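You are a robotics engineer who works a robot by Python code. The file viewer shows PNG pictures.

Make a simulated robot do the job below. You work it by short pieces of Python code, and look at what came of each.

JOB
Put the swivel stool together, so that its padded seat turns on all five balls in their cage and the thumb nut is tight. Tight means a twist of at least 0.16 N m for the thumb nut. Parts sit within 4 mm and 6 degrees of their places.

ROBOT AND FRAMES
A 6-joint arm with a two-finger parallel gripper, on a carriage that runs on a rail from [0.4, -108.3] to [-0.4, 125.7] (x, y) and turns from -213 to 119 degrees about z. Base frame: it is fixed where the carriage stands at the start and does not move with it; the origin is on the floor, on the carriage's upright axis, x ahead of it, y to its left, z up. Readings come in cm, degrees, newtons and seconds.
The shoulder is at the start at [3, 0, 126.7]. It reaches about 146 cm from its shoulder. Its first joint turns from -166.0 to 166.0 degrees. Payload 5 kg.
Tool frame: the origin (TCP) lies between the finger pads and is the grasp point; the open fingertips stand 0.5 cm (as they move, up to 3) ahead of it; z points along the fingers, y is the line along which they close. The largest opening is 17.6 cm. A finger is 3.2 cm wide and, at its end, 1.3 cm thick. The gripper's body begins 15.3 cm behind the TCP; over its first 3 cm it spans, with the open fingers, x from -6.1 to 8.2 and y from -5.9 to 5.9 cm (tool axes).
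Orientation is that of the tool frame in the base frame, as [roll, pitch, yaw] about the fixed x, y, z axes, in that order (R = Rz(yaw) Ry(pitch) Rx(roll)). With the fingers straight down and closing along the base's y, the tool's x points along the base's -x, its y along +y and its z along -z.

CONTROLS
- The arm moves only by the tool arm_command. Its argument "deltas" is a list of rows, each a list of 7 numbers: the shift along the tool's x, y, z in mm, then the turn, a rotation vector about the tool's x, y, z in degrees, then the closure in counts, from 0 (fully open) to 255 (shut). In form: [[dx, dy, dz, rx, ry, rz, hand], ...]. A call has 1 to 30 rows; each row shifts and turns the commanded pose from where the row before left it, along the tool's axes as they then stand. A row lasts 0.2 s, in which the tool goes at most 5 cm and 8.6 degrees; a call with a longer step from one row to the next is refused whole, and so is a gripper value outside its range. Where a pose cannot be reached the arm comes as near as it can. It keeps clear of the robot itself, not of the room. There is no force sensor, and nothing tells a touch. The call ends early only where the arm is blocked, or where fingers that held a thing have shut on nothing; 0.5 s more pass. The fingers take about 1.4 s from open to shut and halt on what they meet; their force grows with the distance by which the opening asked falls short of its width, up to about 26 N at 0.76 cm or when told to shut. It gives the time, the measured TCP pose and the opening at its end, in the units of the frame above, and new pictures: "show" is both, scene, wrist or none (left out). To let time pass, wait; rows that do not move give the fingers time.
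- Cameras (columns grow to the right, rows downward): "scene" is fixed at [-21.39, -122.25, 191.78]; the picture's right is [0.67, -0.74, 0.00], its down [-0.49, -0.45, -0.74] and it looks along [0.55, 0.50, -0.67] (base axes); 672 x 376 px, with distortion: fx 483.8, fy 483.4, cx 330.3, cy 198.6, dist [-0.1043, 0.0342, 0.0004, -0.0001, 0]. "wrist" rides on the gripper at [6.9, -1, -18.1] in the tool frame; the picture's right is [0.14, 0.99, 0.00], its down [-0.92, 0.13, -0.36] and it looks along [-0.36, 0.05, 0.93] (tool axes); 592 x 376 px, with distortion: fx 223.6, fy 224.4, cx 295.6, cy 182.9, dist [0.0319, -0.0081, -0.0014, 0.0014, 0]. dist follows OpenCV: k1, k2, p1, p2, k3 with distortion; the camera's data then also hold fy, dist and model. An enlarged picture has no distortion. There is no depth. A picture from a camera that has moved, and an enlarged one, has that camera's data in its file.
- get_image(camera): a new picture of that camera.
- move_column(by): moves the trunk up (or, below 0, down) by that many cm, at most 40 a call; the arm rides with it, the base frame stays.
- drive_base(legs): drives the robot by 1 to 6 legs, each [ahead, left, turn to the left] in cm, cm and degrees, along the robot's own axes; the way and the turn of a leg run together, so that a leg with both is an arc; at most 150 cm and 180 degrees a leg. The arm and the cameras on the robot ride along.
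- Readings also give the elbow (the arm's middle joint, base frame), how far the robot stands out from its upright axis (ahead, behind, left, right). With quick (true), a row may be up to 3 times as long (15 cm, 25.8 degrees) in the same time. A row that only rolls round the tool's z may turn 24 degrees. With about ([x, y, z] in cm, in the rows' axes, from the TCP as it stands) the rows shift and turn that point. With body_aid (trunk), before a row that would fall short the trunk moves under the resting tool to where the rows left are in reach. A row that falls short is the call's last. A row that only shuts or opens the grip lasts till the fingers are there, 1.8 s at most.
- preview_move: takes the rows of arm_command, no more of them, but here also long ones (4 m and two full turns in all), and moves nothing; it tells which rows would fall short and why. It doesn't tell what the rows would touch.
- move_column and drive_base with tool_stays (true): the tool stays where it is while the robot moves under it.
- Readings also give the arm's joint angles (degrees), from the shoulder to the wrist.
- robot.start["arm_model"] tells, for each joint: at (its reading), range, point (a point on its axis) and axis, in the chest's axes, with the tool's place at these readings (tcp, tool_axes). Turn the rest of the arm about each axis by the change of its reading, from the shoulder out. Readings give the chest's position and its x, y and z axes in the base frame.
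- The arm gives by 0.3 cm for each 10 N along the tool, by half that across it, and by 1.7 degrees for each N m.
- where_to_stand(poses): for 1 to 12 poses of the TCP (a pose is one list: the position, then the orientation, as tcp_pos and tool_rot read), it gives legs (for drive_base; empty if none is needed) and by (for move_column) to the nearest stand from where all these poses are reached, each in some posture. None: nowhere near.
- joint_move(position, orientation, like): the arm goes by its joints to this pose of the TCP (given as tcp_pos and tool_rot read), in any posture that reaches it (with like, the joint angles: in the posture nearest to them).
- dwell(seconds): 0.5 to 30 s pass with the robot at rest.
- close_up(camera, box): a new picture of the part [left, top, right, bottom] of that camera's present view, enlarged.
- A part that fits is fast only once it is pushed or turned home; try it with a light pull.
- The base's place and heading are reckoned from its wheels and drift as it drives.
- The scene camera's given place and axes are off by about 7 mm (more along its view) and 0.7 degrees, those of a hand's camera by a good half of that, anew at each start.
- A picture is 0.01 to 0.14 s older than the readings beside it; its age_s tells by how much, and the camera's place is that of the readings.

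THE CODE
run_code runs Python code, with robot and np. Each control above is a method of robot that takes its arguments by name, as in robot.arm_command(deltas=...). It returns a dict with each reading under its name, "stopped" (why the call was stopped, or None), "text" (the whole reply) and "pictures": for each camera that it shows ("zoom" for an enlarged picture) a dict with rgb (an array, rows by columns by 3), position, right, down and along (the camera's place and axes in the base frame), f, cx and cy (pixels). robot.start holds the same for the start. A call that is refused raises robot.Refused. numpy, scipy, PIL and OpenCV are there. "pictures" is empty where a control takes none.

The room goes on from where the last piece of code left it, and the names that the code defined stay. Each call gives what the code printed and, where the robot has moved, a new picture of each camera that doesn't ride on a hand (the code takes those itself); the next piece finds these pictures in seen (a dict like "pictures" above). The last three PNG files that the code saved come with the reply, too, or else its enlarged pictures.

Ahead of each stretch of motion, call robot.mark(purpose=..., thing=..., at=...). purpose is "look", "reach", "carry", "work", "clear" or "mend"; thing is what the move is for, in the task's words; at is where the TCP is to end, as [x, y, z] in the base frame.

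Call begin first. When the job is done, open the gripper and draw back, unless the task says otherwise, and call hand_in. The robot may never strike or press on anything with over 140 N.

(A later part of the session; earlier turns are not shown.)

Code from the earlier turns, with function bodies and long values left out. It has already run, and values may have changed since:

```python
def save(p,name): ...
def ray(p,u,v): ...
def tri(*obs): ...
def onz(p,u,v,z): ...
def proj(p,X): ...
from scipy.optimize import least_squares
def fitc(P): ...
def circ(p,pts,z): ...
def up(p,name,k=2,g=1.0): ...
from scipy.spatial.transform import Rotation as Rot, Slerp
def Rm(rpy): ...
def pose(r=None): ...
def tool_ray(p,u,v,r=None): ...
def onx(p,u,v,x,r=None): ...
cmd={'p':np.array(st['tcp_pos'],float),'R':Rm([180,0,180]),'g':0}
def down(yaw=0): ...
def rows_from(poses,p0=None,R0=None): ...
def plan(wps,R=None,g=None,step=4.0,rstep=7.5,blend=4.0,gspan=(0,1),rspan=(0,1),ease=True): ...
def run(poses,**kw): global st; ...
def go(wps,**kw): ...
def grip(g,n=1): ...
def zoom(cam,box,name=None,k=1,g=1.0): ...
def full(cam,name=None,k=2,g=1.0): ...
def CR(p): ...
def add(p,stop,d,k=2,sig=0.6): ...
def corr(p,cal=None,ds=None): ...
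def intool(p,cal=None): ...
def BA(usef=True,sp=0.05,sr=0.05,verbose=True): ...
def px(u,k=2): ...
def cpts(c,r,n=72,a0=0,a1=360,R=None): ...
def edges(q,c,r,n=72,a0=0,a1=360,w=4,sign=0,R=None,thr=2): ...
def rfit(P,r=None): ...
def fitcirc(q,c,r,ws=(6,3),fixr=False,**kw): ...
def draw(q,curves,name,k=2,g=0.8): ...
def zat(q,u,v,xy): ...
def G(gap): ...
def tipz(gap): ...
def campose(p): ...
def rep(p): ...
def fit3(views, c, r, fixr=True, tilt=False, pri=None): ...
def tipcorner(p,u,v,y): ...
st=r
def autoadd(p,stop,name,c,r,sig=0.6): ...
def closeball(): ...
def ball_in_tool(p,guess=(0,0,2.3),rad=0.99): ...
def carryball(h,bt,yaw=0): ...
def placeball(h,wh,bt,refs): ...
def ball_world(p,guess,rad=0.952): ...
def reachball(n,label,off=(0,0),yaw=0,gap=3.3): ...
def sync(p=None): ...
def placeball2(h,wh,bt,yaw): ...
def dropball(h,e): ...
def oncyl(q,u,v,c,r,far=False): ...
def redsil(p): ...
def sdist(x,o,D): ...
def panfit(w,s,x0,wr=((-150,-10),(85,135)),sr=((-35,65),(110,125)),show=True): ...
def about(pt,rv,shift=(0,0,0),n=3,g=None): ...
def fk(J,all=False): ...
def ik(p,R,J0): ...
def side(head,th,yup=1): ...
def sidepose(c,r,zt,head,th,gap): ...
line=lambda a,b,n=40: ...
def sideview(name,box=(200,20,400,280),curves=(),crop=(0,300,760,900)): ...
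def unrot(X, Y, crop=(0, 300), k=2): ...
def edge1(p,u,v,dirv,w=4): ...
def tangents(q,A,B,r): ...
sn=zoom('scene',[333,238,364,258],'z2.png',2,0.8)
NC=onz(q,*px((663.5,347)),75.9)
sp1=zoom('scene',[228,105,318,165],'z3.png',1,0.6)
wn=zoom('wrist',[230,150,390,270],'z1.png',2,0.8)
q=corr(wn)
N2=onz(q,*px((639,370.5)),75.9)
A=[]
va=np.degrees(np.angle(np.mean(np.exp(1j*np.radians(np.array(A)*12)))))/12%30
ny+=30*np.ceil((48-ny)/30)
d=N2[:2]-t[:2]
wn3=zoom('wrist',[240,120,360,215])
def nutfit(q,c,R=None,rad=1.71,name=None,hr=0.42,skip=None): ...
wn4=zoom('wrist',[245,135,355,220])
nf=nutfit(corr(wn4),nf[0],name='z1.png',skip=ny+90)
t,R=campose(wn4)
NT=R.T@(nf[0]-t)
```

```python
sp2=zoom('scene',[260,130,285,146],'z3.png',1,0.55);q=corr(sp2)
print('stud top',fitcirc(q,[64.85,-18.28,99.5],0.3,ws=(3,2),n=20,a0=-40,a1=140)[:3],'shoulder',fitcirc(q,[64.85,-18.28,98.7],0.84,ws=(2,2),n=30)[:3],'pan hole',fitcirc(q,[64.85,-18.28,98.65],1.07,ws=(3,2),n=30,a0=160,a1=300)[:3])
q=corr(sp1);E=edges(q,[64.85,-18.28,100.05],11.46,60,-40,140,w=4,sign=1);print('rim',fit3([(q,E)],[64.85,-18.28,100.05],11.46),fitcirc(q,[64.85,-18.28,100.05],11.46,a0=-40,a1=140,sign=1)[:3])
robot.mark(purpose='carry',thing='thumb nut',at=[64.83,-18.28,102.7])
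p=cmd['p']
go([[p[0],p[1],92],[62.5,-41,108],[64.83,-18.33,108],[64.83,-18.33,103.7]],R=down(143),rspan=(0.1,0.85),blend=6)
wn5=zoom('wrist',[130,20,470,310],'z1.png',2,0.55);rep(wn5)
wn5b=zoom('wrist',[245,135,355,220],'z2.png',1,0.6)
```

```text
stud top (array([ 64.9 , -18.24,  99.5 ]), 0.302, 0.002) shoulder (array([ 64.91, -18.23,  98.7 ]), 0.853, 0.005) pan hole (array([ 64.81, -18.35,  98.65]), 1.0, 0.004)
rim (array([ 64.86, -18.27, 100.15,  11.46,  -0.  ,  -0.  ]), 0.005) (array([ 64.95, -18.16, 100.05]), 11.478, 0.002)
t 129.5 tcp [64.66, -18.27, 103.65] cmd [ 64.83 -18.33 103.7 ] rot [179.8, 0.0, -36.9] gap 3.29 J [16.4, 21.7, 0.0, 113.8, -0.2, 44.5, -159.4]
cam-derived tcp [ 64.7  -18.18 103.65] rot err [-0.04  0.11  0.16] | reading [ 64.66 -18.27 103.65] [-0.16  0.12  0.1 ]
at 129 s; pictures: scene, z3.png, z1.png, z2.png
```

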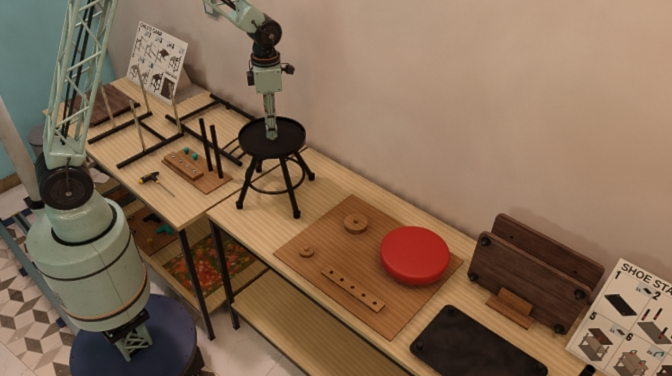

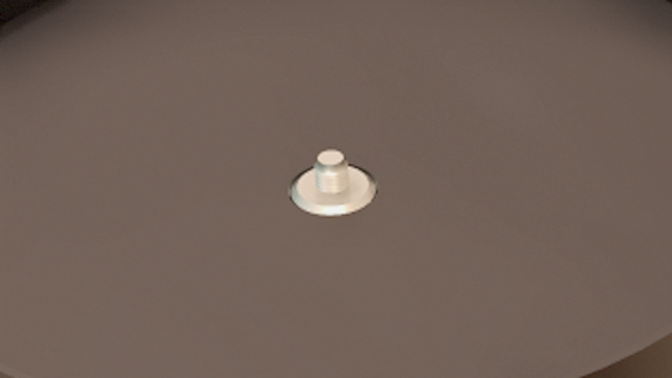

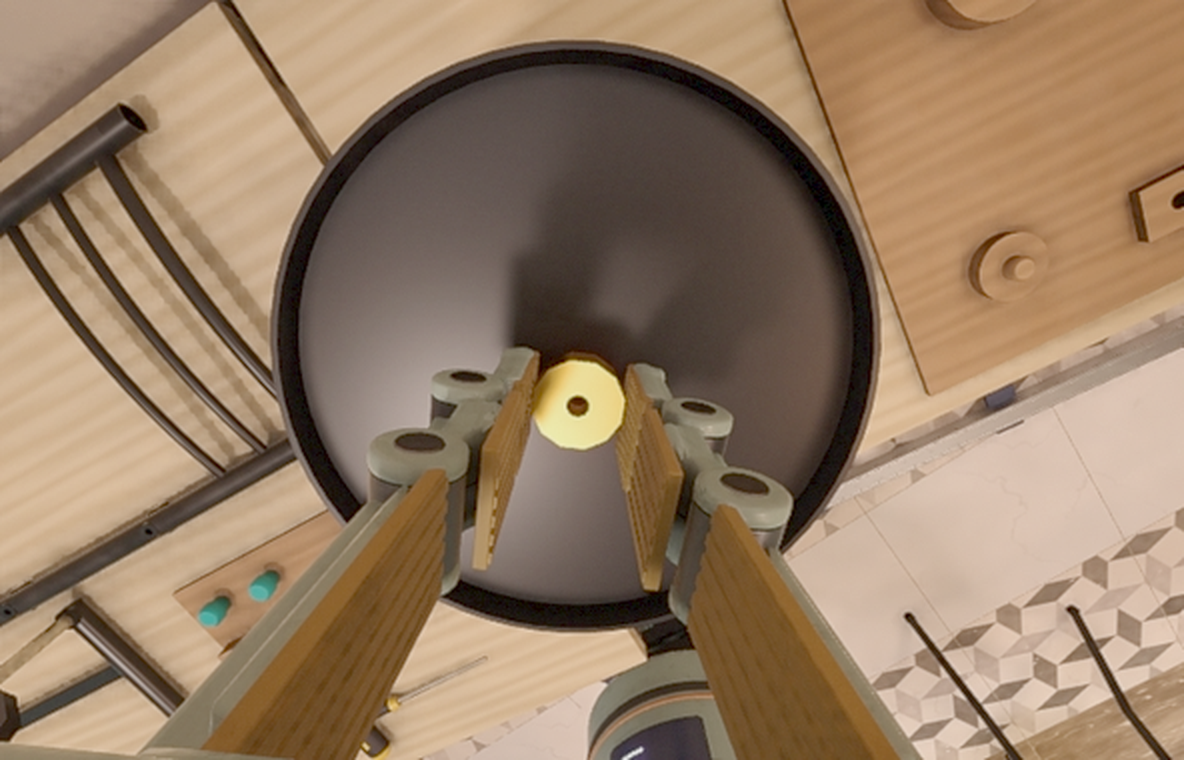

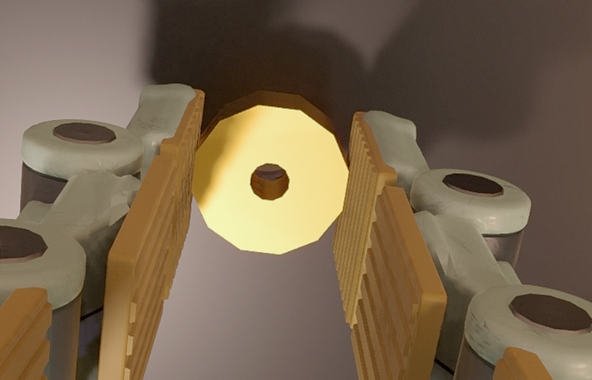

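```python
def yawnow(): 
    x=cmd['R'][:,0];return np.degrees(np.arctan2(-x[1],-x[0]))
def rimfit(w,tilt=False):
    q=corr(w);a=yawnow()+180;c=np.array([64.85,-18.28,100.1])
    for ww in (5,3):
        E=np.vstack([e for e in (edges(q,c,11.46,80,a-108,a+108,w=ww,sign=1,thr=25),edges(q,c,11.46,16,a+168,a+192,w=ww,sign=1,thr=25)) if len(e)]);x,e=fit3([(q,E)],c,11.46,tilt=tilt);c=x[:3]
    return x,e
x,e=rimfit(wn5);print(x,e,rimfit(wn5,True));t,R=campose(wn5);nb=t+R@[NT[0],NT[1],3.45];print('nut bottom',nb,'offset',x[:3]-nb)
print(nutfit(corr(wn5b),t+R@NT,skip=53),t+R@NT)
sn5=zoom('scene',[255,118,290,148]);q=corr(sn5);draw(q,[cpts([64.85,-18.28,99.5],.3,12),cpts([64.85,-18.28,98.7],1,30),np.array([t+R@[a,b,2.95] for a in np.linspace(-1.6,1.6,9) for b in (1.65,2.95)])],'z1.png',k=1,g=0.6)
```

```text
[ 64.92 -18.17 100.18  11.46   0.    -0.  ] 0.0 (array([ 64.92, -18.17, 100.18,  11.46,   0.04,  -0.08]), 0.005)
nut bottom [ 64.69 -18.17 100.2 ] offset [ 0.23  0.   -0.02]
(array([ 64.7 , -18.17, 101.52]), 0.42, np.float64(8.7), np.float64(1.65), 0.0018) [ 64.7  -18.17 101.52]
at 129 s; pictures: z1.png
```

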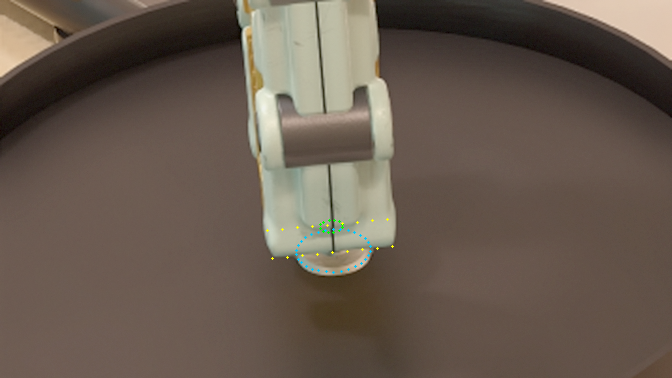

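```python
def state(show=True,zt=None):
    w=zoom('wrist',[130,10,470,315]);x,e=rimfit(w);t,R=campose(w)
    wb=zoom('wrist',[255,140,345,215]);q=corr(wb);g=t+R@np.array([0,0,NT[2] if zt is None else zt])
    nf=nutfit(q,g,skip=yawnow()+90,name='z1.png' if show else None)
    o=np.array(q['position']);c=o+(nf[0]-o)*1.649/nf[3]
    yw=np.degrees(np.arctan2(-R[1,0],-R[0,0]))
    print('tool axis - rim',(t+R@[0,0,3.0])-x[:3],'| nut top - rim',c-x[:3],'| nut in tool',R.T@(c-t),'| nut ang',nf[2],'rel',round((nf[2]-yw)%30,1),'| yaw',round(yw,2),'cmd',round(yawnow(),2),'| rim',x[:3],'fit',nf[4],'tilt',np.degrees(R[:2,2]))
    return (t+R@[0,0,3.0])-x[:3],c-x[:3]
go([cmd['p']+[0.2,0,-0.52]],step=0.4)
_=state()
```

```text
t 130.7 tcp [64.93, -18.13, 103.0] cmd [ 65.03 -18.33 103.18] rot [179.8, 0.1, -37.0] gap 3.29 J [16.3, 22.2, 0.0, 113.8, -0.2, 44.1, -159.4]
tool axis - rim [ 0.01  0.   -0.08] | nut top - rim [0.02 0.01 0.8 ] | nut in tool [ 0.   -0.01  2.12] | nut ang 8.7 rel 15.7 | yaw 143.04 cmd 143.0 | rim [ 64.84 -18.29 100.18] fit 0.0018 tilt [-0.24 -0.05]
at 131 s; pictures: scene, z1.png
```

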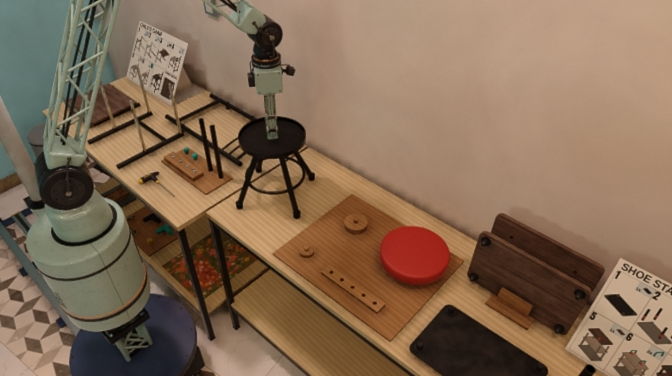

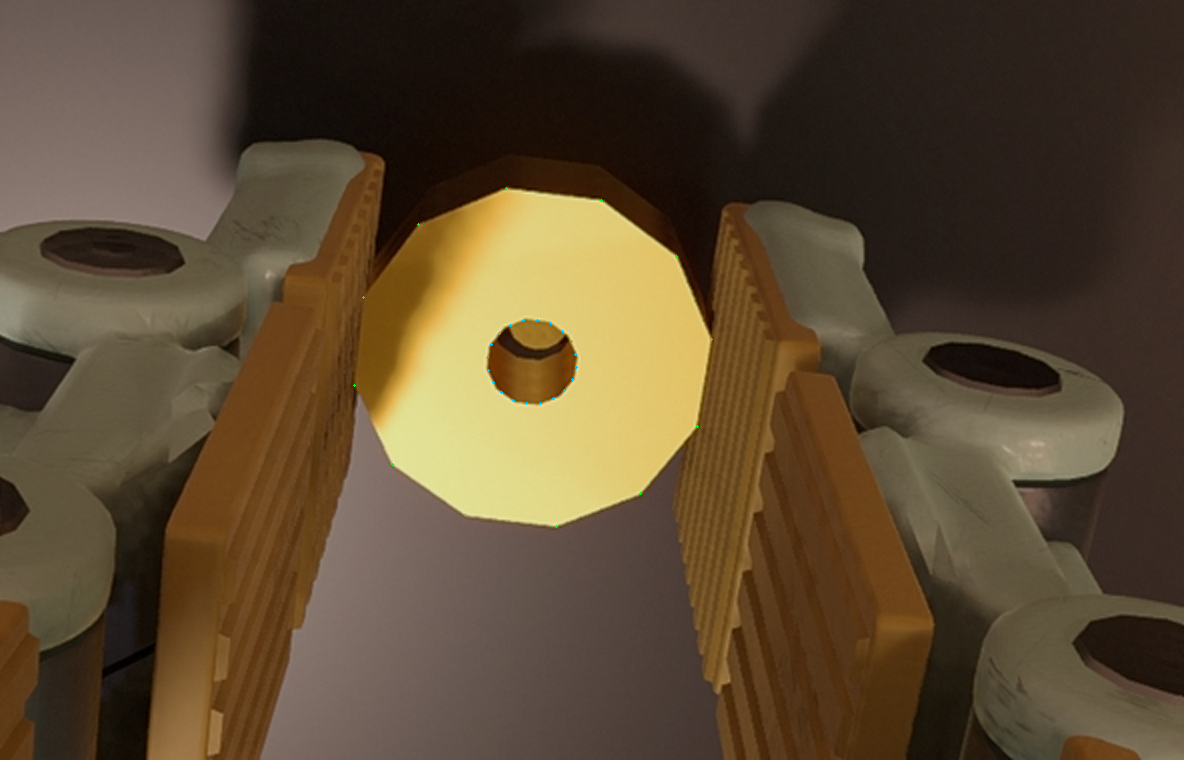

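```python
go([cmd['p']+[0,0,-0.48]],step=0.3)
_=state()
```

```text
t 131.5 tcp [64.85, -18.22, 102.75] cmd [ 65.03 -18.33 102.7 ] rot [179.6, 0.0, -36.8] gap 3.29 J [16.2, 22.5, 0.0, 114.0, -0.5, 43.7, -159.1]
tool axis - rim [-0.06 -0.03 -0.46] | nut top - rim [-0.05 -0.03  0.41] | nut in tool [ 0.01 -0.    2.13] | nut ang 8.7 rel 15.6 | yaw 143.14 cmd 143.0 | rim [ 64.86 -18.29 100.21] fit 0.001 tilt [-0.34 -0.16]
at 132 s; pictures: scene, z1.png
```

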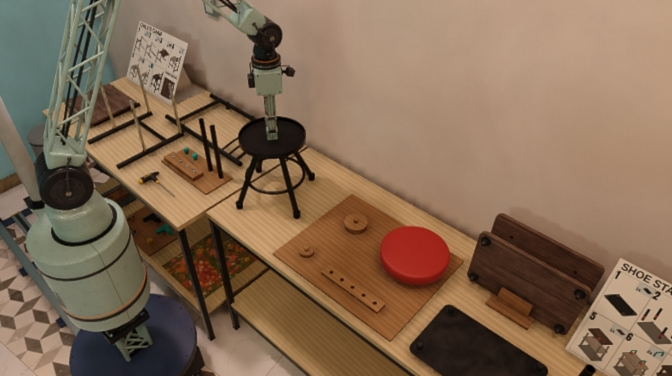

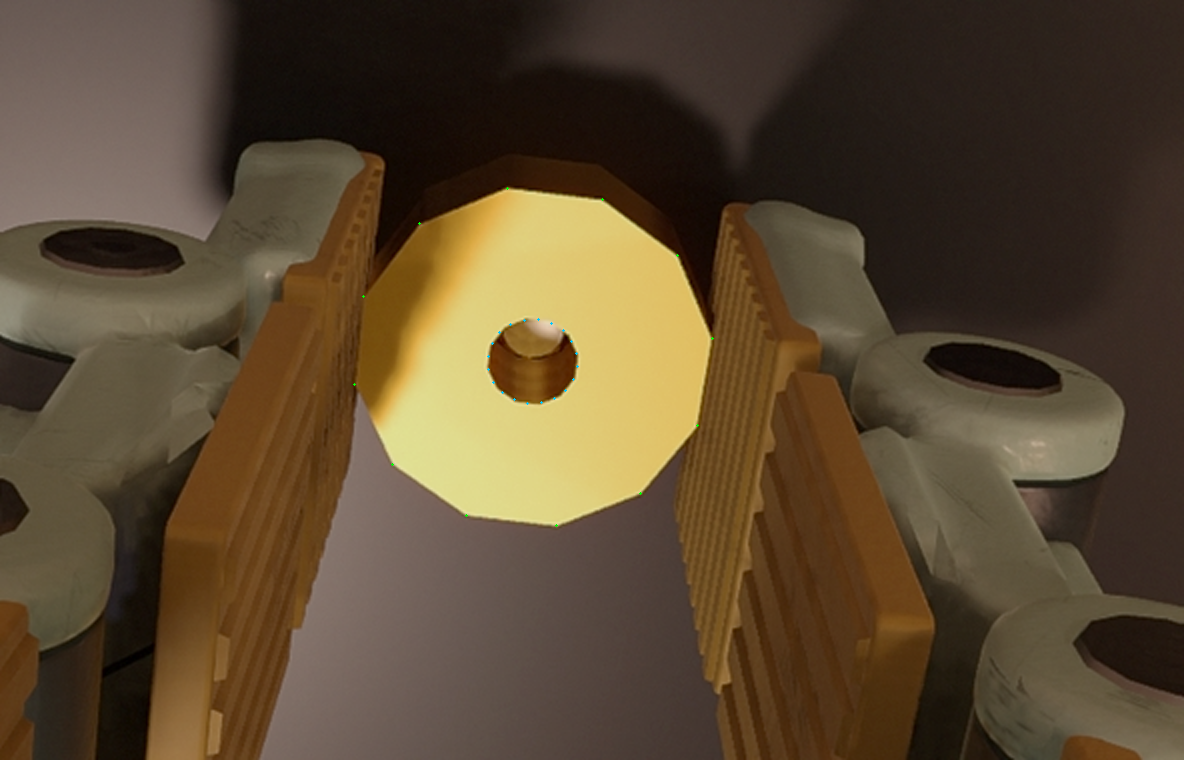

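```python
_rf=rows_from
def rows_from(poses,p0=None,R0=None): return [[round(v,5)+0.0 for v in r[:6]]+[r[6]] for r in _rf(poses,p0,R0)]
def turnposes(deg,feed=0.0,rate=22,feed_end=0.0,dxy=(0,0)):
    # deg>0: clockwise seen from above
    s=np.sign(deg);D=abs(deg);ps=[];p=cmd['p']+[dxy[0],dxy[1],-feed]
    if D<=16: A=[D/2,D]
    else:
        n=int(np.ceil((D-16)/rate));A=[8]+list(8+(D-16)*np.arange(1,n+1)/n)+[D]
    for i,a in enumerate(A): ps.append((p-[0,0,feed_end] if i==len(A)-1 else p,cmd['R']@Rot.from_euler('z',s*a,degrees=True).as_matrix(),cmd['g']))
    return ps
robot.mark(purpose='work',thing='thumb nut',at=[64.85,-18.28,102.3])
run(turnposes(160,feed=0.12,rate=18))
_=state()
```

```text
t 133.9 tcp [64.87, -18.34, 102.62] cmd [ 65.03 -18.33 102.58] rot [-179.8, -0.4, 163.0] gap 3.29 J [16.3, 22.6, 0.0, 113.9, -0.2, 43.9, 0.9]
tool axis - rim [ 0.02 -0.01 -0.53] | nut top - rim [ 0.02 -0.02  0.35] | nut in tool [ 0.01 -0.01  2.12] | nut ang 28.6 rel 15.6 | yaw -16.98 cmd -17.0 | rim [ 64.86 -18.1  100.17] fit 0.0015 tilt [-0.36  0.05]
at 134 s; pictures: scene, z1.png
```

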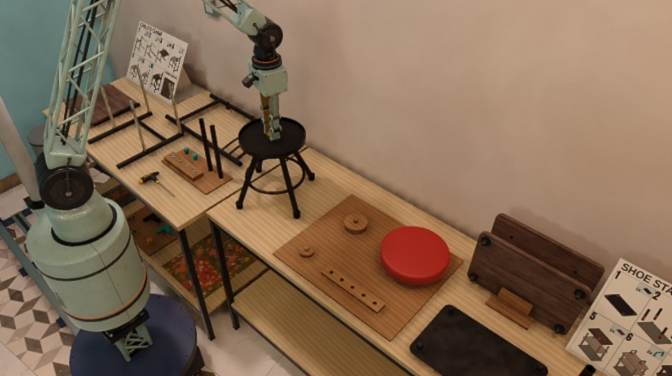

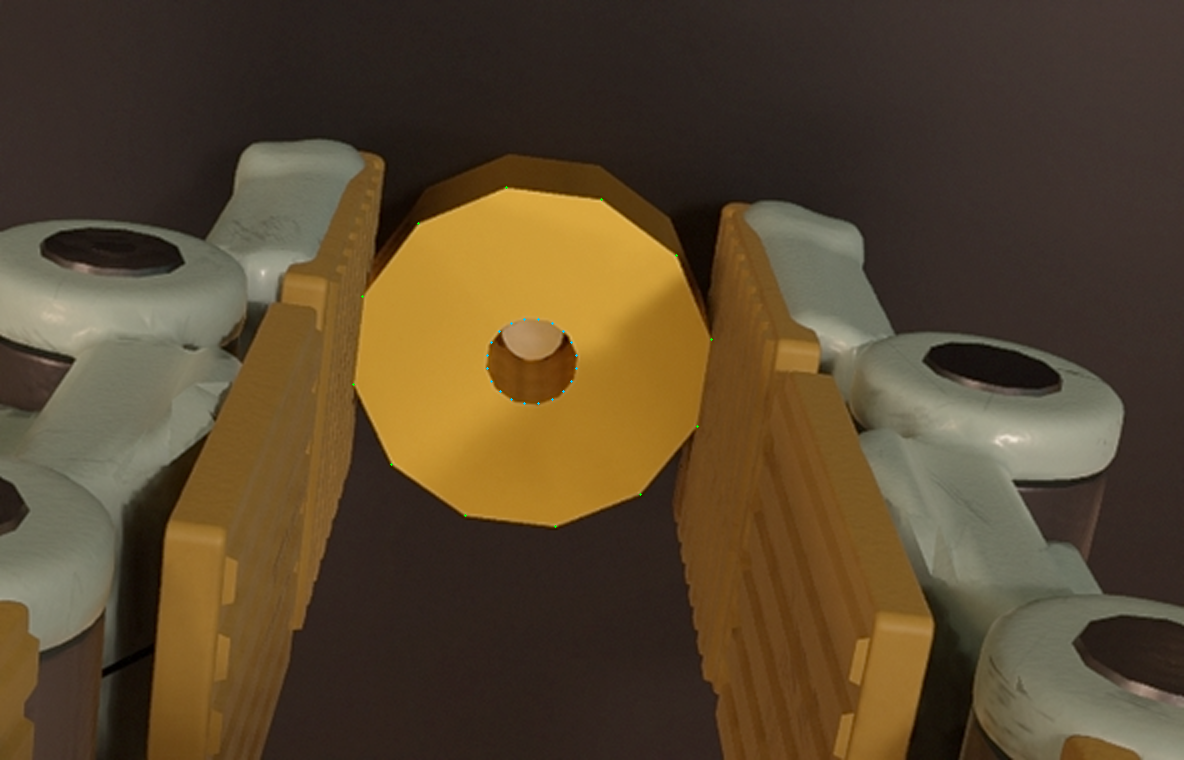

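```python
run(turnposes(165,feed=0.07))
_=state()
sn6=zoom('scene',[255,118,290,148],'z2.png',1,0.6)
```

```text
t 136.4 tcp [64.93, -18.28, 102.46] cmd [ 65.03 -18.33 102.51] rot [-180.0, 0.0, -2.2] gap 3.29 J [16.5, 22.5, 0.0, 114.3, 0.0, 43.3, 165.7]
tool axis - rim [-0.05 -0.06 -0.63] | nut top - rim [-0.05 -0.05  0.29] | nut in tool [-0.01 -0.01  2.08] | nut ang 13.5 rel 15.6 | yaw 177.94 cmd 178.0 | rim [ 64.9  -18.41 100.07] fit 0.0012 tilt [0.04 0.01]
at 136 s; pictures: scene, z1.png, z2.png
```

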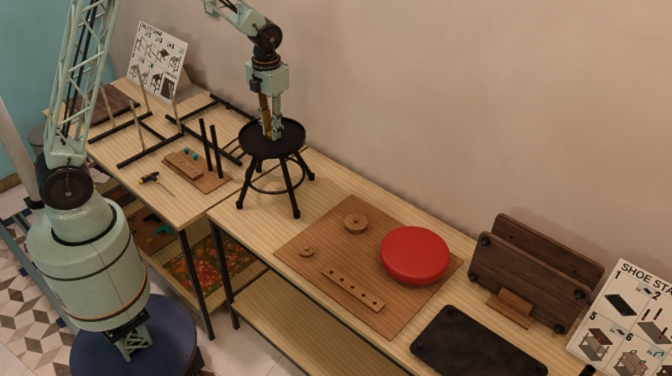

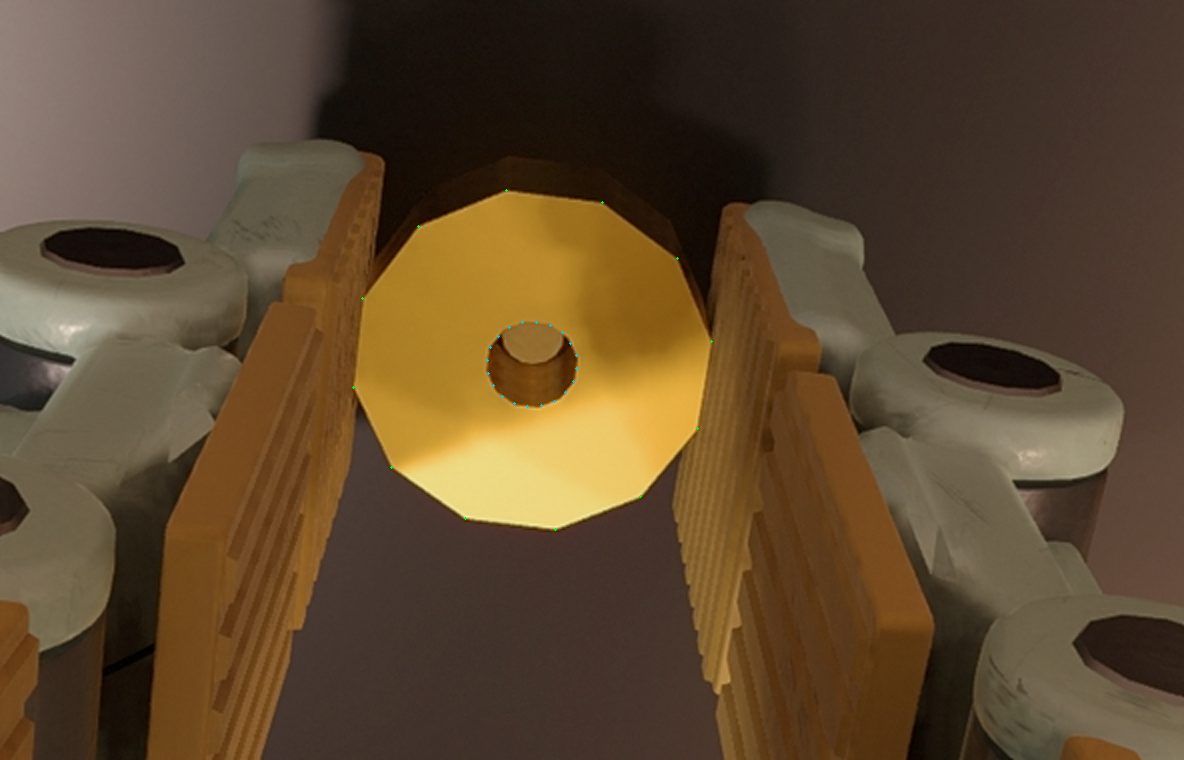

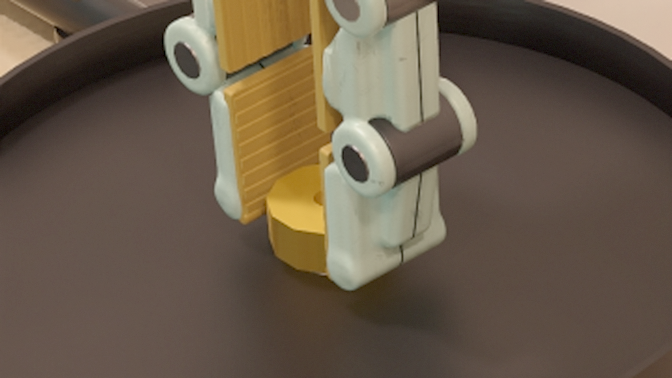

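```python
def regrip(back=330,dz=0.0,gap=2.92,dxy=(0,0)):
    sv=dict(cmd);ps=[(cmd['p'],cmd['R'],G(4.4))];cmd['g']=G(4.4)
    ps+=turnposes(-back,feed=-dz,rate=23.5,dxy=dxy);ps+=[(ps[-1][0],ps[-1][1],G(4.4)),(ps[-1][0],ps[-1][1],G(gap))];cmd.update(sv);return run(ps)
regrip(dz=0.08,dxy=(0.02,0.02));run(turnposes(330,feed=0.07,feed_end=0.045));a_,n_=state()
if abs(n_[2]-0.175)<0.05:
    regrip();run(turnposes(330,feed=0.07,feed_end=0.045));a_,n_=state()
sn6=zoom('scene',[255,118,290,148],'z2.png',1,0.6)
```

```text
t 141.7 tcp [64.97, -18.28, 102.43] cmd [ 65.05 -18.31 102.59] rot [180.0, 0.1, -31.6] gap 3.29 J [16.4, 22.5, 0.0, 114.2, -0.2, 43.3, -164.6]
t 146.1 tcp [64.83, -18.31, 102.28] cmd [ 65.05 -18.31 102.48] rot [179.6, 0.1, -1.8] gap 3.29 J [16.2, 22.6, 0.0, 114.3, -0.5, 43.1, 166.0]
tool axis - rim [-0.04 -0.06 -0.8 ] | nut top - rim [-0.04 -0.05  0.18] | nut in tool [-0.01  0.    2.02] | nut ang 13.9 rel 15.8 | yaw 178.14 cmd 178.0 | rim [ 64.92 -18.34 100.06] fit 0.0012 tilt [-0.18 -0.33]
t 151.6 tcp [64.95, -18.35, 102.27] cmd [ 65.05 -18.31 102.48] rot [179.8, 0.2, -31.8] gap 3.29 J [16.4, 22.7, 0.0, 114.1, -0.2, 43.4, -164.4]
t 156.0 tcp [64.82, -18.32, 102.19] cmd [ 65.05 -18.31 102.36] rot [180.0, 0.1, -1.9] gap 3.29 J [16.4, 22.7, 0.0, 114.3, -0.1, 43.1, 165.5]
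tool axis - rim [-0.04 -0.06 -0.71] | nut top - rim [-0.1  -0.06  0.27] | nut in tool [-0.06 -0.    2.02] | nut ang 13.6 rel 15.5 | yaw 178.09 cmd 178.0 | rim [ 65.   -18.23 100.07] fit 0.0016 tilt [-0.08 -0.1 ]
at 156 s; pictures: scene, z1.png, z2.png
```

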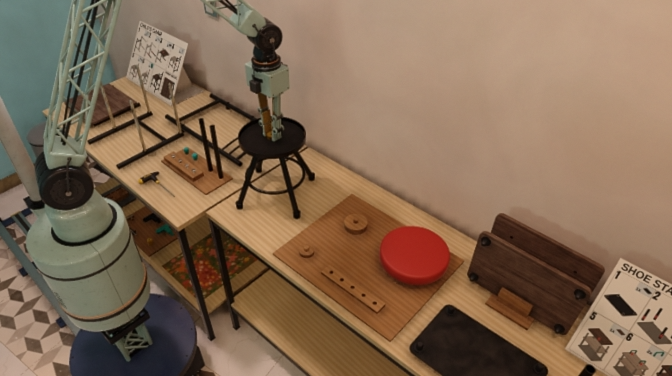

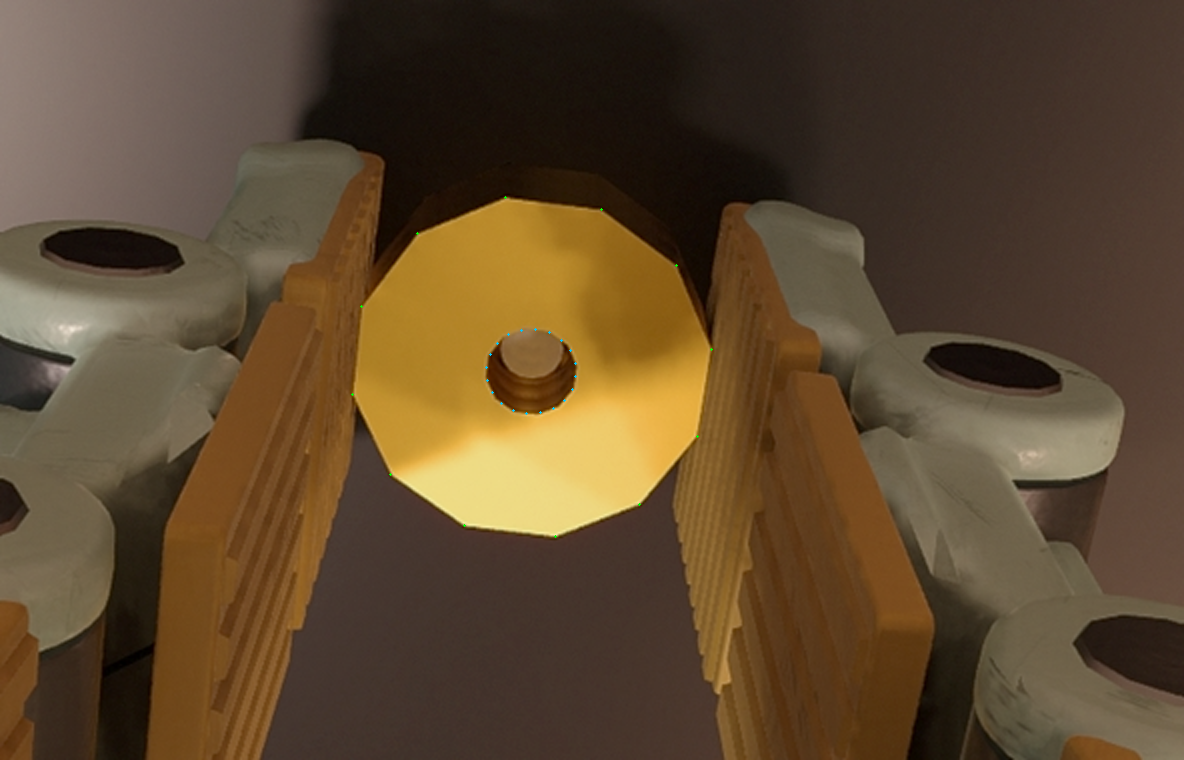

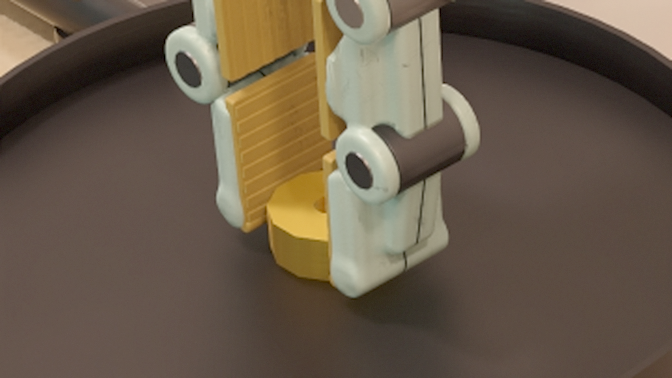

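```python
w=zoom('wrist',[120,0,480,320]);x,e=rimfit(w);print(x,e,rimfit(w,True));draw(corr(w),[cpts(x[:3],11.46,100)],'z3.png',g=0.6)
for i in range(2): a_,n_=state(show=False)
```

```text
[ 64.99 -18.22 100.09  11.46   0.    -0.  ] 0.021 (array([ 65.83, -19.11, 100.  ,  11.46,   8.14,   8.4 ]), 0.015)
tool axis - rim [-0.09 -0.05 -0.5 ] | nut top - rim [-0.15 -0.04  0.48] | nut in tool [-0.06 -0.    2.02] | nut ang 13.6 rel 15.5 | yaw 178.09 cmd 178.0 | rim [ 65.05 -18.25  99.86] fit 0.0016 tilt [-0.08 -0.1 ]
tool axis - rim [-0.09 -0.05 -0.5 ] | nut top - rim [-0.15 -0.04  0.48] | nut in tool [-0.06 -0.    2.02] | nut ang 13.7 rel 15.6 | yaw 178.09 cmd 178.0 | rim [ 65.05 -18.25  99.86] fit 0.0016 tilt [-0.08 -0.1 ]
at 156 s; pictures: z3.png
```

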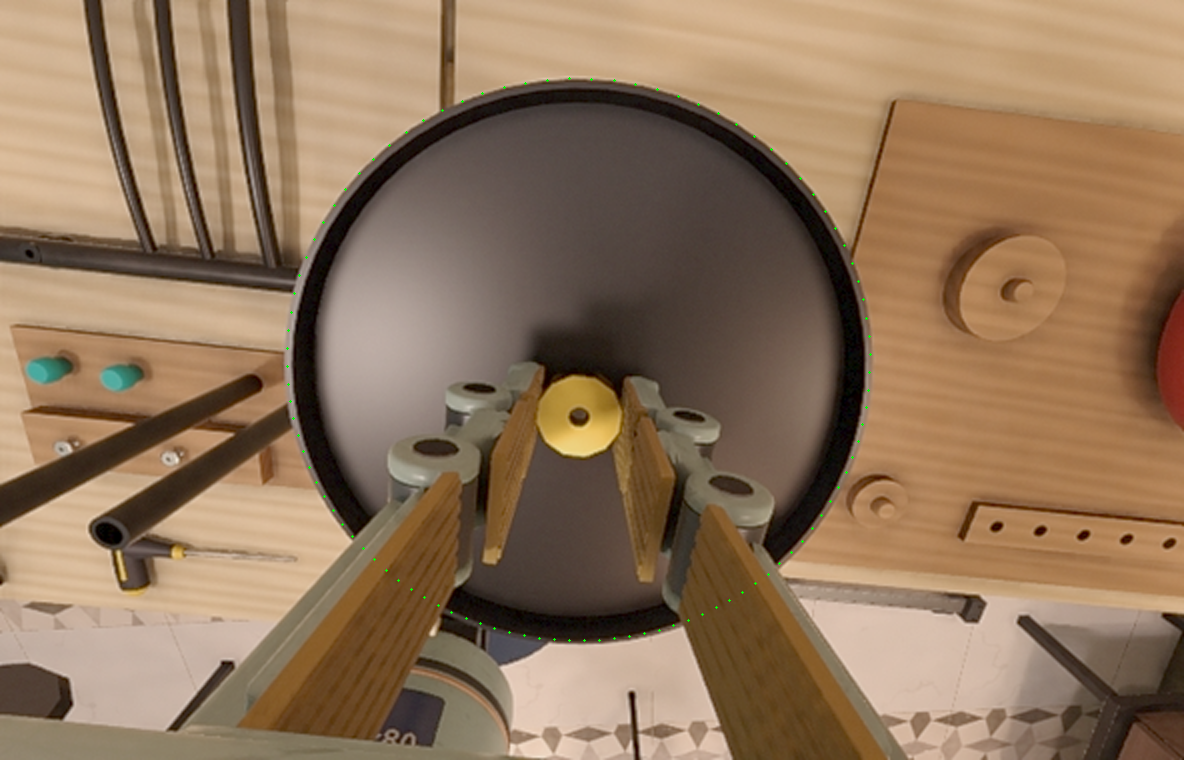

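```python
def fit3(views,c,r,fixr=True,tilt=False):
    VD=[(np.array(q['position']),np.array([ray(q,u,v)[1] for u,v in E])) for q,E in views]
    def full_(y): return np.r_[y[:3],r if fixr else y[3],y[-2:] if tilt else [0,0]]
    def res(y):
        x=full_(y);n=Rot.from_rotvec([x[4],x[5],0],degrees=True).as_matrix()[:,2]
        return np.concatenate([np.linalg.norm(o+D*(((x[:3]-o)@n)/(D@n))[:,None]-x[:3],axis=1)-x[3] for o,D in VD])
    y=np.r_[c,[] if fixr else [r],[0,0] if tilt else []]
    for fs in (0.2,0.05,0.02): y=least_squares(res,y,loss='cauchy',f_scale=fs).x
    return full_(y),round(float(np.median(abs(res(y)))),3)
print(rimfit(w),rimfit(w,True));a_,n_=state(show=False)
```

```text
(array([ 65.05, -18.24,  99.83,  11.46,   0.  ,   0.  ]), 0.043) (array([ 65.83, -19.13, 100.01,  11.46,   8.27,   8.46]), 0.018)
tool axis - rim [-0.09 -0.05 -0.51] | nut top - rim [-0.14 -0.04  0.47] | nut in tool [-0.06 -0.    2.02] | nut ang 13.6 rel 15.5 | yaw 178.09 cmd 178.0 | rim [ 65.05 -18.25  99.87] fit 0.0013 tilt [-0.08 -0.1 ]
at 156 s; pictures: 258_zoom.png, 259_zoom.png
```

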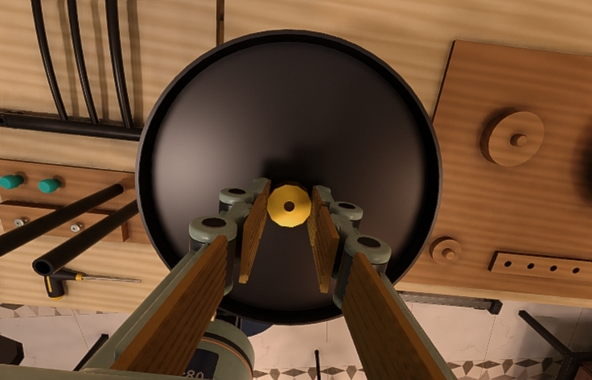

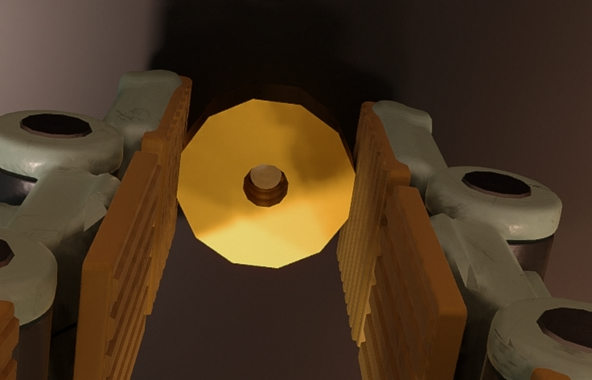

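```python
q=corr(w);c=np.array([64.9,-18.28,100.2]);E=edges(q,c,11.46,48,0,360,w=6,sign=1,thr=25);P=np.array([onz(q,u,v,c[2]) for u,v in E])-c
print(np.c_[np.degrees(np.arctan2(P[:,1],P[:,0])).round(),np.linalg.norm(P,axis=1)].T)
s_=zoom('scene',[228,105,318,165],'z3.png',2,0.6);q=corr(s_);E=np.vstack([edges(q,c,11.46,30,-40,25,w=4,sign=1),edges(q,c,11.46,30,85,140,w=4,sign=1)]);print(fit3([(q,E)],c,11.46))
```

```text
[[  -0.      8.     15.     23.     30.     38.     45.     53.     60.
    67.     75.     82.     90.     97.    105.    113.    120.    165.
   172.   -180.   -172.   -165.   -157.   -150.   -120.   -112.   -105.
   -97.    -90.    -82.    -75.    -67.    -60.    -53.    -45.    -38.
   -30.    -23.    -15.     -8.  ]
 [  11.52   11.53   11.53   11.53   11.55   11.55   11.55   11.55   11.28
    11.27   11.28   11.27   11.28   11.27   11.26   11.53   11.51   11.26
    11.28   11.49   11.46   11.46   11.43   11.46   11.46   11.22   11.18
    11.19   11.19   11.2    11.19   11.21   11.22   11.56   11.49   11.49
    11.49   11.5    11.52   11.52]]
(array([ 64.81, -18.32, 100.2 ,  11.46,   0.  ,   0.  ]), 0.003)
at 156 s; pictures: z3.png
```

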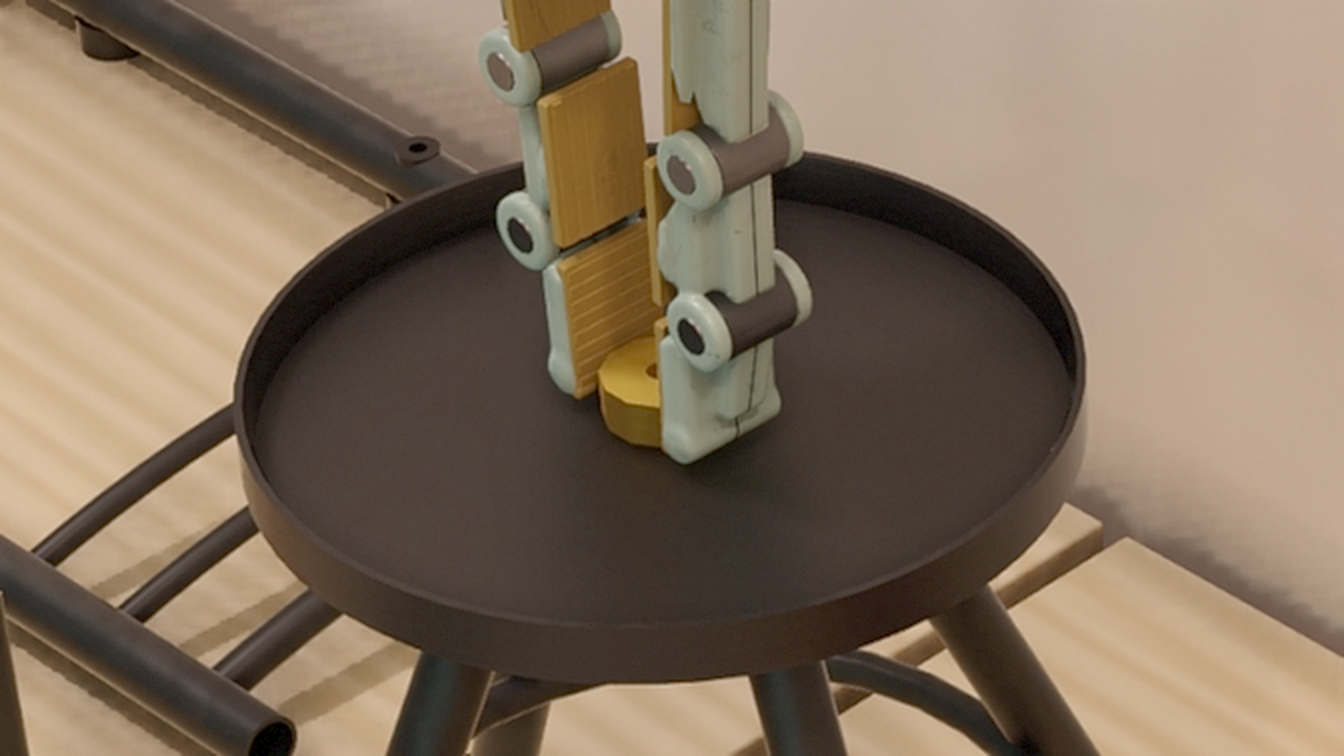

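```python
def rimfit(w,tilt=False):
    q=corr(w);a=yawnow()+180;c=np.array([64.87,-18.28,100.2])
    E=np.vstack([e for e in (edges(q,c,11.46,80,a-108,a+108,w=6,sign=1,thr=25),edges(q,c,11.46,16,a+168,a+192,w=6,sign=1,thr=25)) if len(e)])
    o=np.array(q['position']);D=np.array([ray(q,u,v)[1] for u,v in E])
    def res(y):
        r=np.linalg.norm((o+D*((y[2]-o[2])/D[:,2])[:,None]-y)[:,:2],axis=1);return np.where(r>11.325,r-11.46,r-11.19)
    S=min([least_squares(res,c+[i,j,0],loss='cauchy',f_scale=0.03) for i in (-.1,.1) for j in (-.1,.1)],key=lambda s:s.cost)
    return np.r_[S.x,11.46,0,0],round(float(np.median(abs(S.fun))),3)
a_,n_=state(show=False)
regrip(dz=0.05,dxy=(0.04,0.02));run(turnposes(220,feed=0.07));a_,n_=state()
sn6=zoom('scene',[255,118,290,148],'z2.png',1,0.6)
```

```text
tool axis - rim [ 0.01 -0.06 -0.92] | nut top - rim [-0.04 -0.05  0.06] | nut in tool [-0.06 -0.    2.02] | nut ang 13.7 rel 15.6 | yaw 178.09 cmd 178.0 | rim [ 64.95 -18.24 100.28] fit 0.0015 tilt [-0.08 -0.1 ]
t 161.5 tcp [64.83, -18.32, 102.19] cmd [ 65.09 -18.29 102.41] rot [179.6, 0.1, -31.8] gap 3.29 J [16.2, 22.7, 0.0, 114.3, -0.5, 43.1, -164.1]
t 164.7 tcp [64.79, -18.31, 102.14] cmd [ 65.09 -18.29 102.34] rot [-179.8, 0.1, 108.5] gap 3.29 J [16.4, 22.7, 0.0, 114.4, -0.2, 42.9, 55.3]
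tool axis - rim [ 0.02 -0.03 -0.96] | nut top - rim [ 0.02 -0.06 -0.01] | nut in tool [-0.03 -0.01  2.06] | nut ang 4.2 rel 15.8 | yaw -71.56 cmd -72.0 | rim [ 64.85 -18.25 100.23] fit 0.0015 tilt [-0.05 -0.1 ]
at 165 s; pictures: scene, z1.png, z2.png
```

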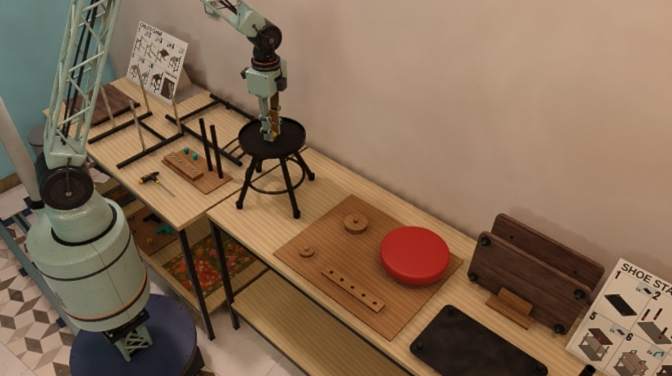

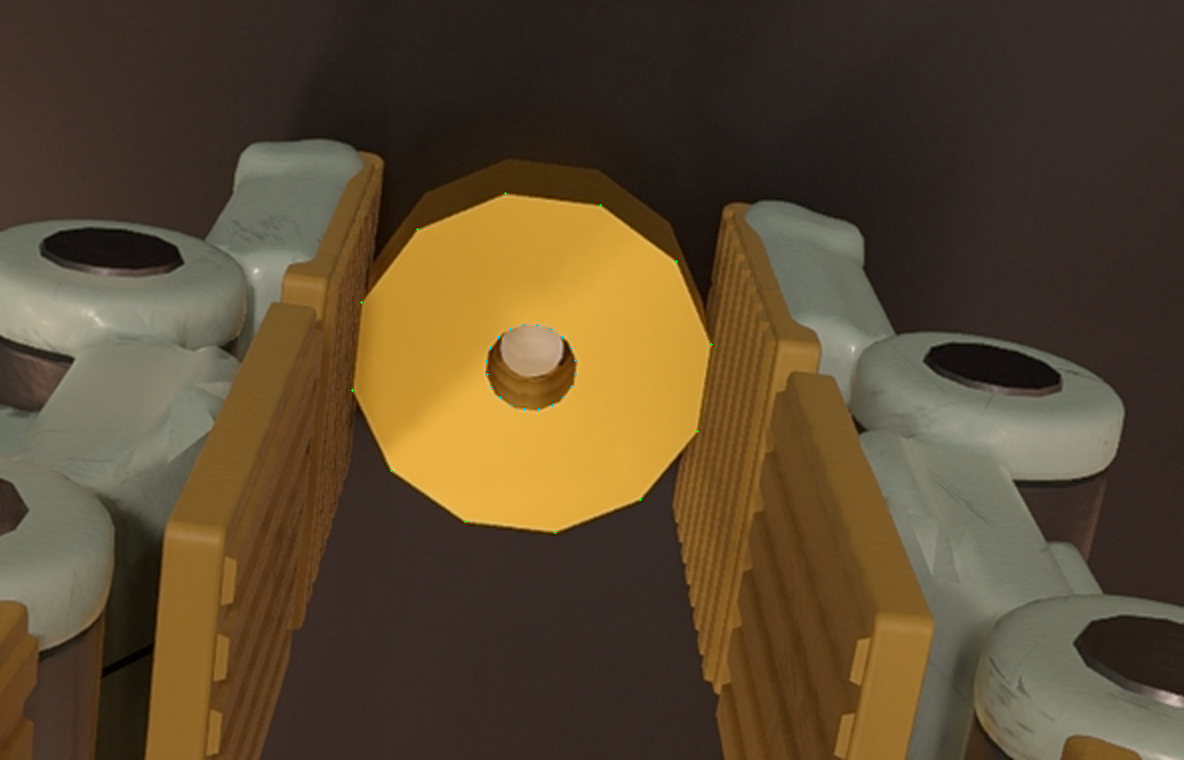

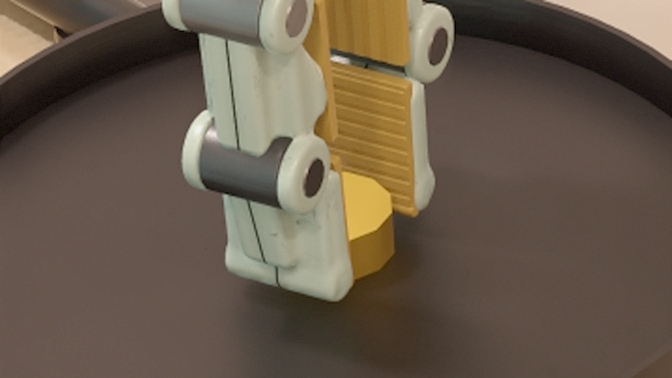

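```python
def relang():
    wb=zoom('wrist',[255,140,345,215]);t,R=campose(wb);nf=nutfit(corr(wb),t+R@np.array([0,0,2.06]),skip=yawnow()+90)
    return (nf[2]-np.degrees(np.arctan2(-R[1,0],-R[0,0])))%30
slip=False
for d in (70,40):
    run(turnposes(d,feed=d/360*0.125));a_,n_=state();ra=relang()
    if abs(ra-15.6)>1.0: slip=True;break
print(slip,ra)
sn6=zoom('scene',[255,118,290,148],'z2.png',1,0.6)
```

```text
t 166.2 tcp [64.79, -18.29, 102.23] cmd [ 65.09 -18.29 102.32] rot [-179.9, 0.2, 38.4] gap 3.29 J [16.4, 22.8, 0.0, 114.3, -0.2, 43.1, 125.3]
tool axis - rim [ 0.   -0.05 -1.  ] | nut top - rim [-0.03 -0.07 -0.06] | nut in tool [-0.04 -0.01  2.06] | nut ang 23.8 rel 15.4 | yaw -141.63 cmd -142.0 | rim [ 64.84 -18.25 100.23] fit 0.0015 tilt [-0.13 -0.08]
t 167.4 tcp [64.79, -18.29, 102.22] cmd [ 65.09 -18.29 102.3 ] rot [179.8, -0.1, -1.7] gap 3.29 J [16.4, 22.6, 0.0, 114.6, -0.3, 42.6, 165.6]
tool axis - rim [ 0.01 -0.05 -1.01] | nut top - rim [-0.04 -0.05 -0.06] | nut in tool [-0.04 -0.    2.04] | nut ang 13.8 rel 15.6 | yaw 178.22 cmd 178.0 | rim [ 64.85 -18.3  100.34] fit 0.0014 tilt [ 0.08 -0.3 ]
False 15.684753424779103
at 167 s; pictures: scene, z1.png, z2.png
```

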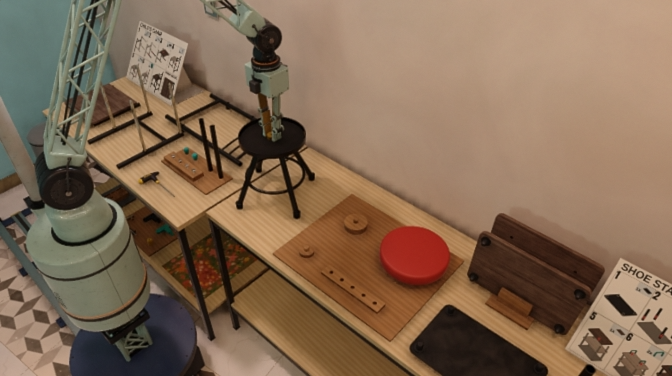

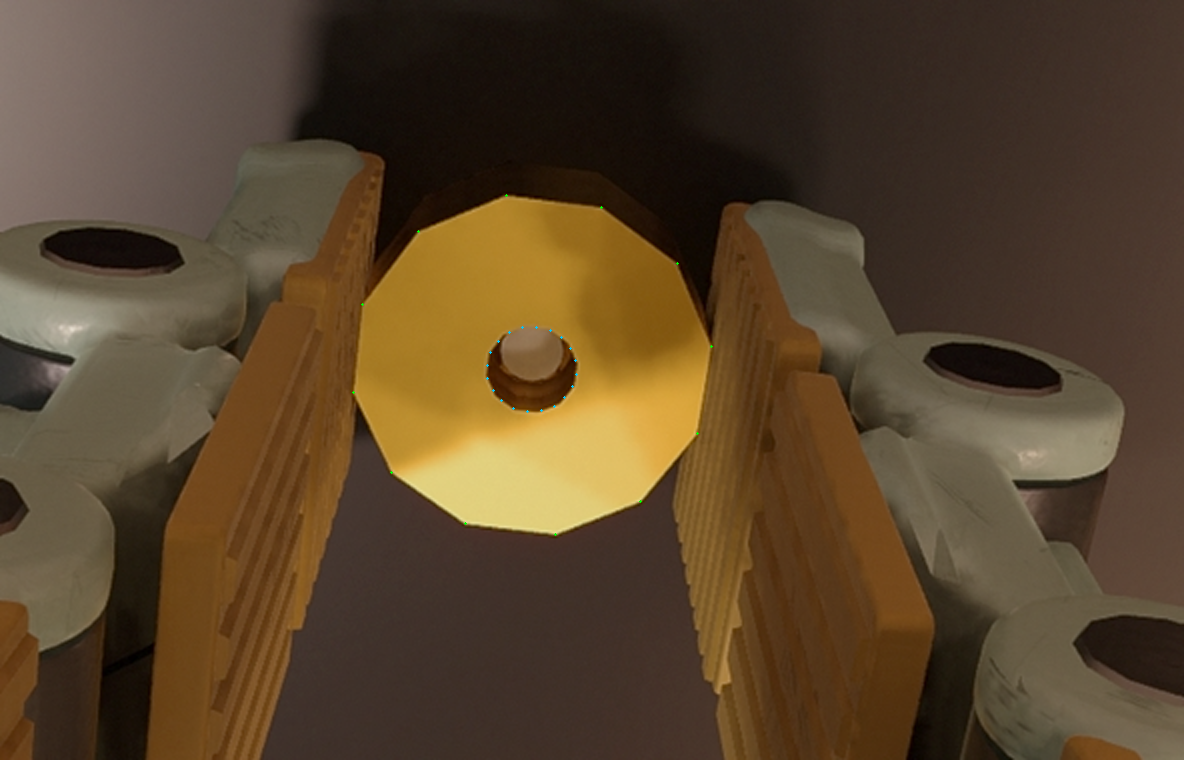

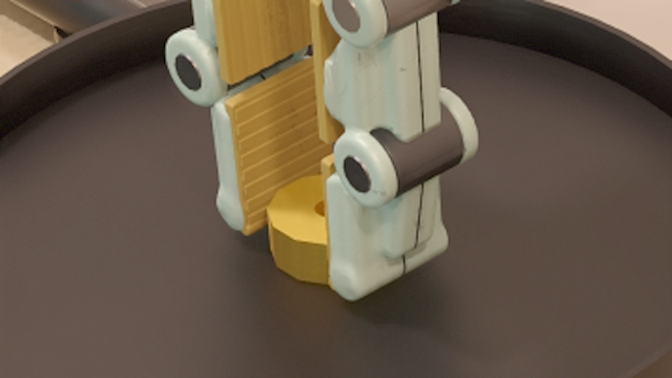

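```python
regrip(dz=0.02)
for d in (75,45,45,45,45,45):
    run(turnposes(d,feed=d/360*0.125,rate=16));a_,n_=state();ra=relang()
    if abs(ra-15.6)>1.0: slip=True;break
print(slip,ra)
sn6=zoom('scene',[255,118,290,148],'z2.png',1,0.6)
```

```text
t 173.1 tcp [64.84, -18.31, 102.25] cmd [ 65.09 -18.29 102.32] rot [179.6, -0.1, -31.5] gap 3.29 J [16.2, 22.7, 0.0, 114.3, -0.6, 43.0, -164.4]
t 174.7 tcp [64.77, -18.32, 102.23] cmd [ 65.09 -18.29 102.3 ] rot [179.9, 0.0, -106.8] gap 3.29 J [16.5, 22.8, 0.0, 114.3, -0.1, 43.1, -89.7]
tool axis - rim [-0.05 -0.04 -0.98] | nut top - rim [-0.04  0.01 -0.08] | nut in tool [-0.05 -0.    2.11] | nut ang 28.5 rel 15.3 | yaw 73.16 cmd 73.0 | rim [ 64.96 -18.2  100.15] fit 0.0013 tilt [-0.13  0.01]
t 175.9 tcp [65.03, -18.19, 102.08] cmd [ 65.09 -18.29 102.28] rot [179.9, -0.2, -151.4] gap 3.37 J [16.4, 22.8, 0.0, 114.2, 0.0, 43.2, -44.9]
tool axis - rim [ 0.09  0.07 -0.97] | nut top - rim [-0.01 -0.   -0.09] | nut in tool [ 0.12 -0.01  2.12] | nut ang 20.3 rel 21.9 | yaw 28.39 cmd 28.0 | rim [ 64.93 -18.22 100.27] fit 0.0015 tilt [-0.18  0.08]
True 21.911780474571227
at 176 s; pictures: scene, z1.png, z2.png
```

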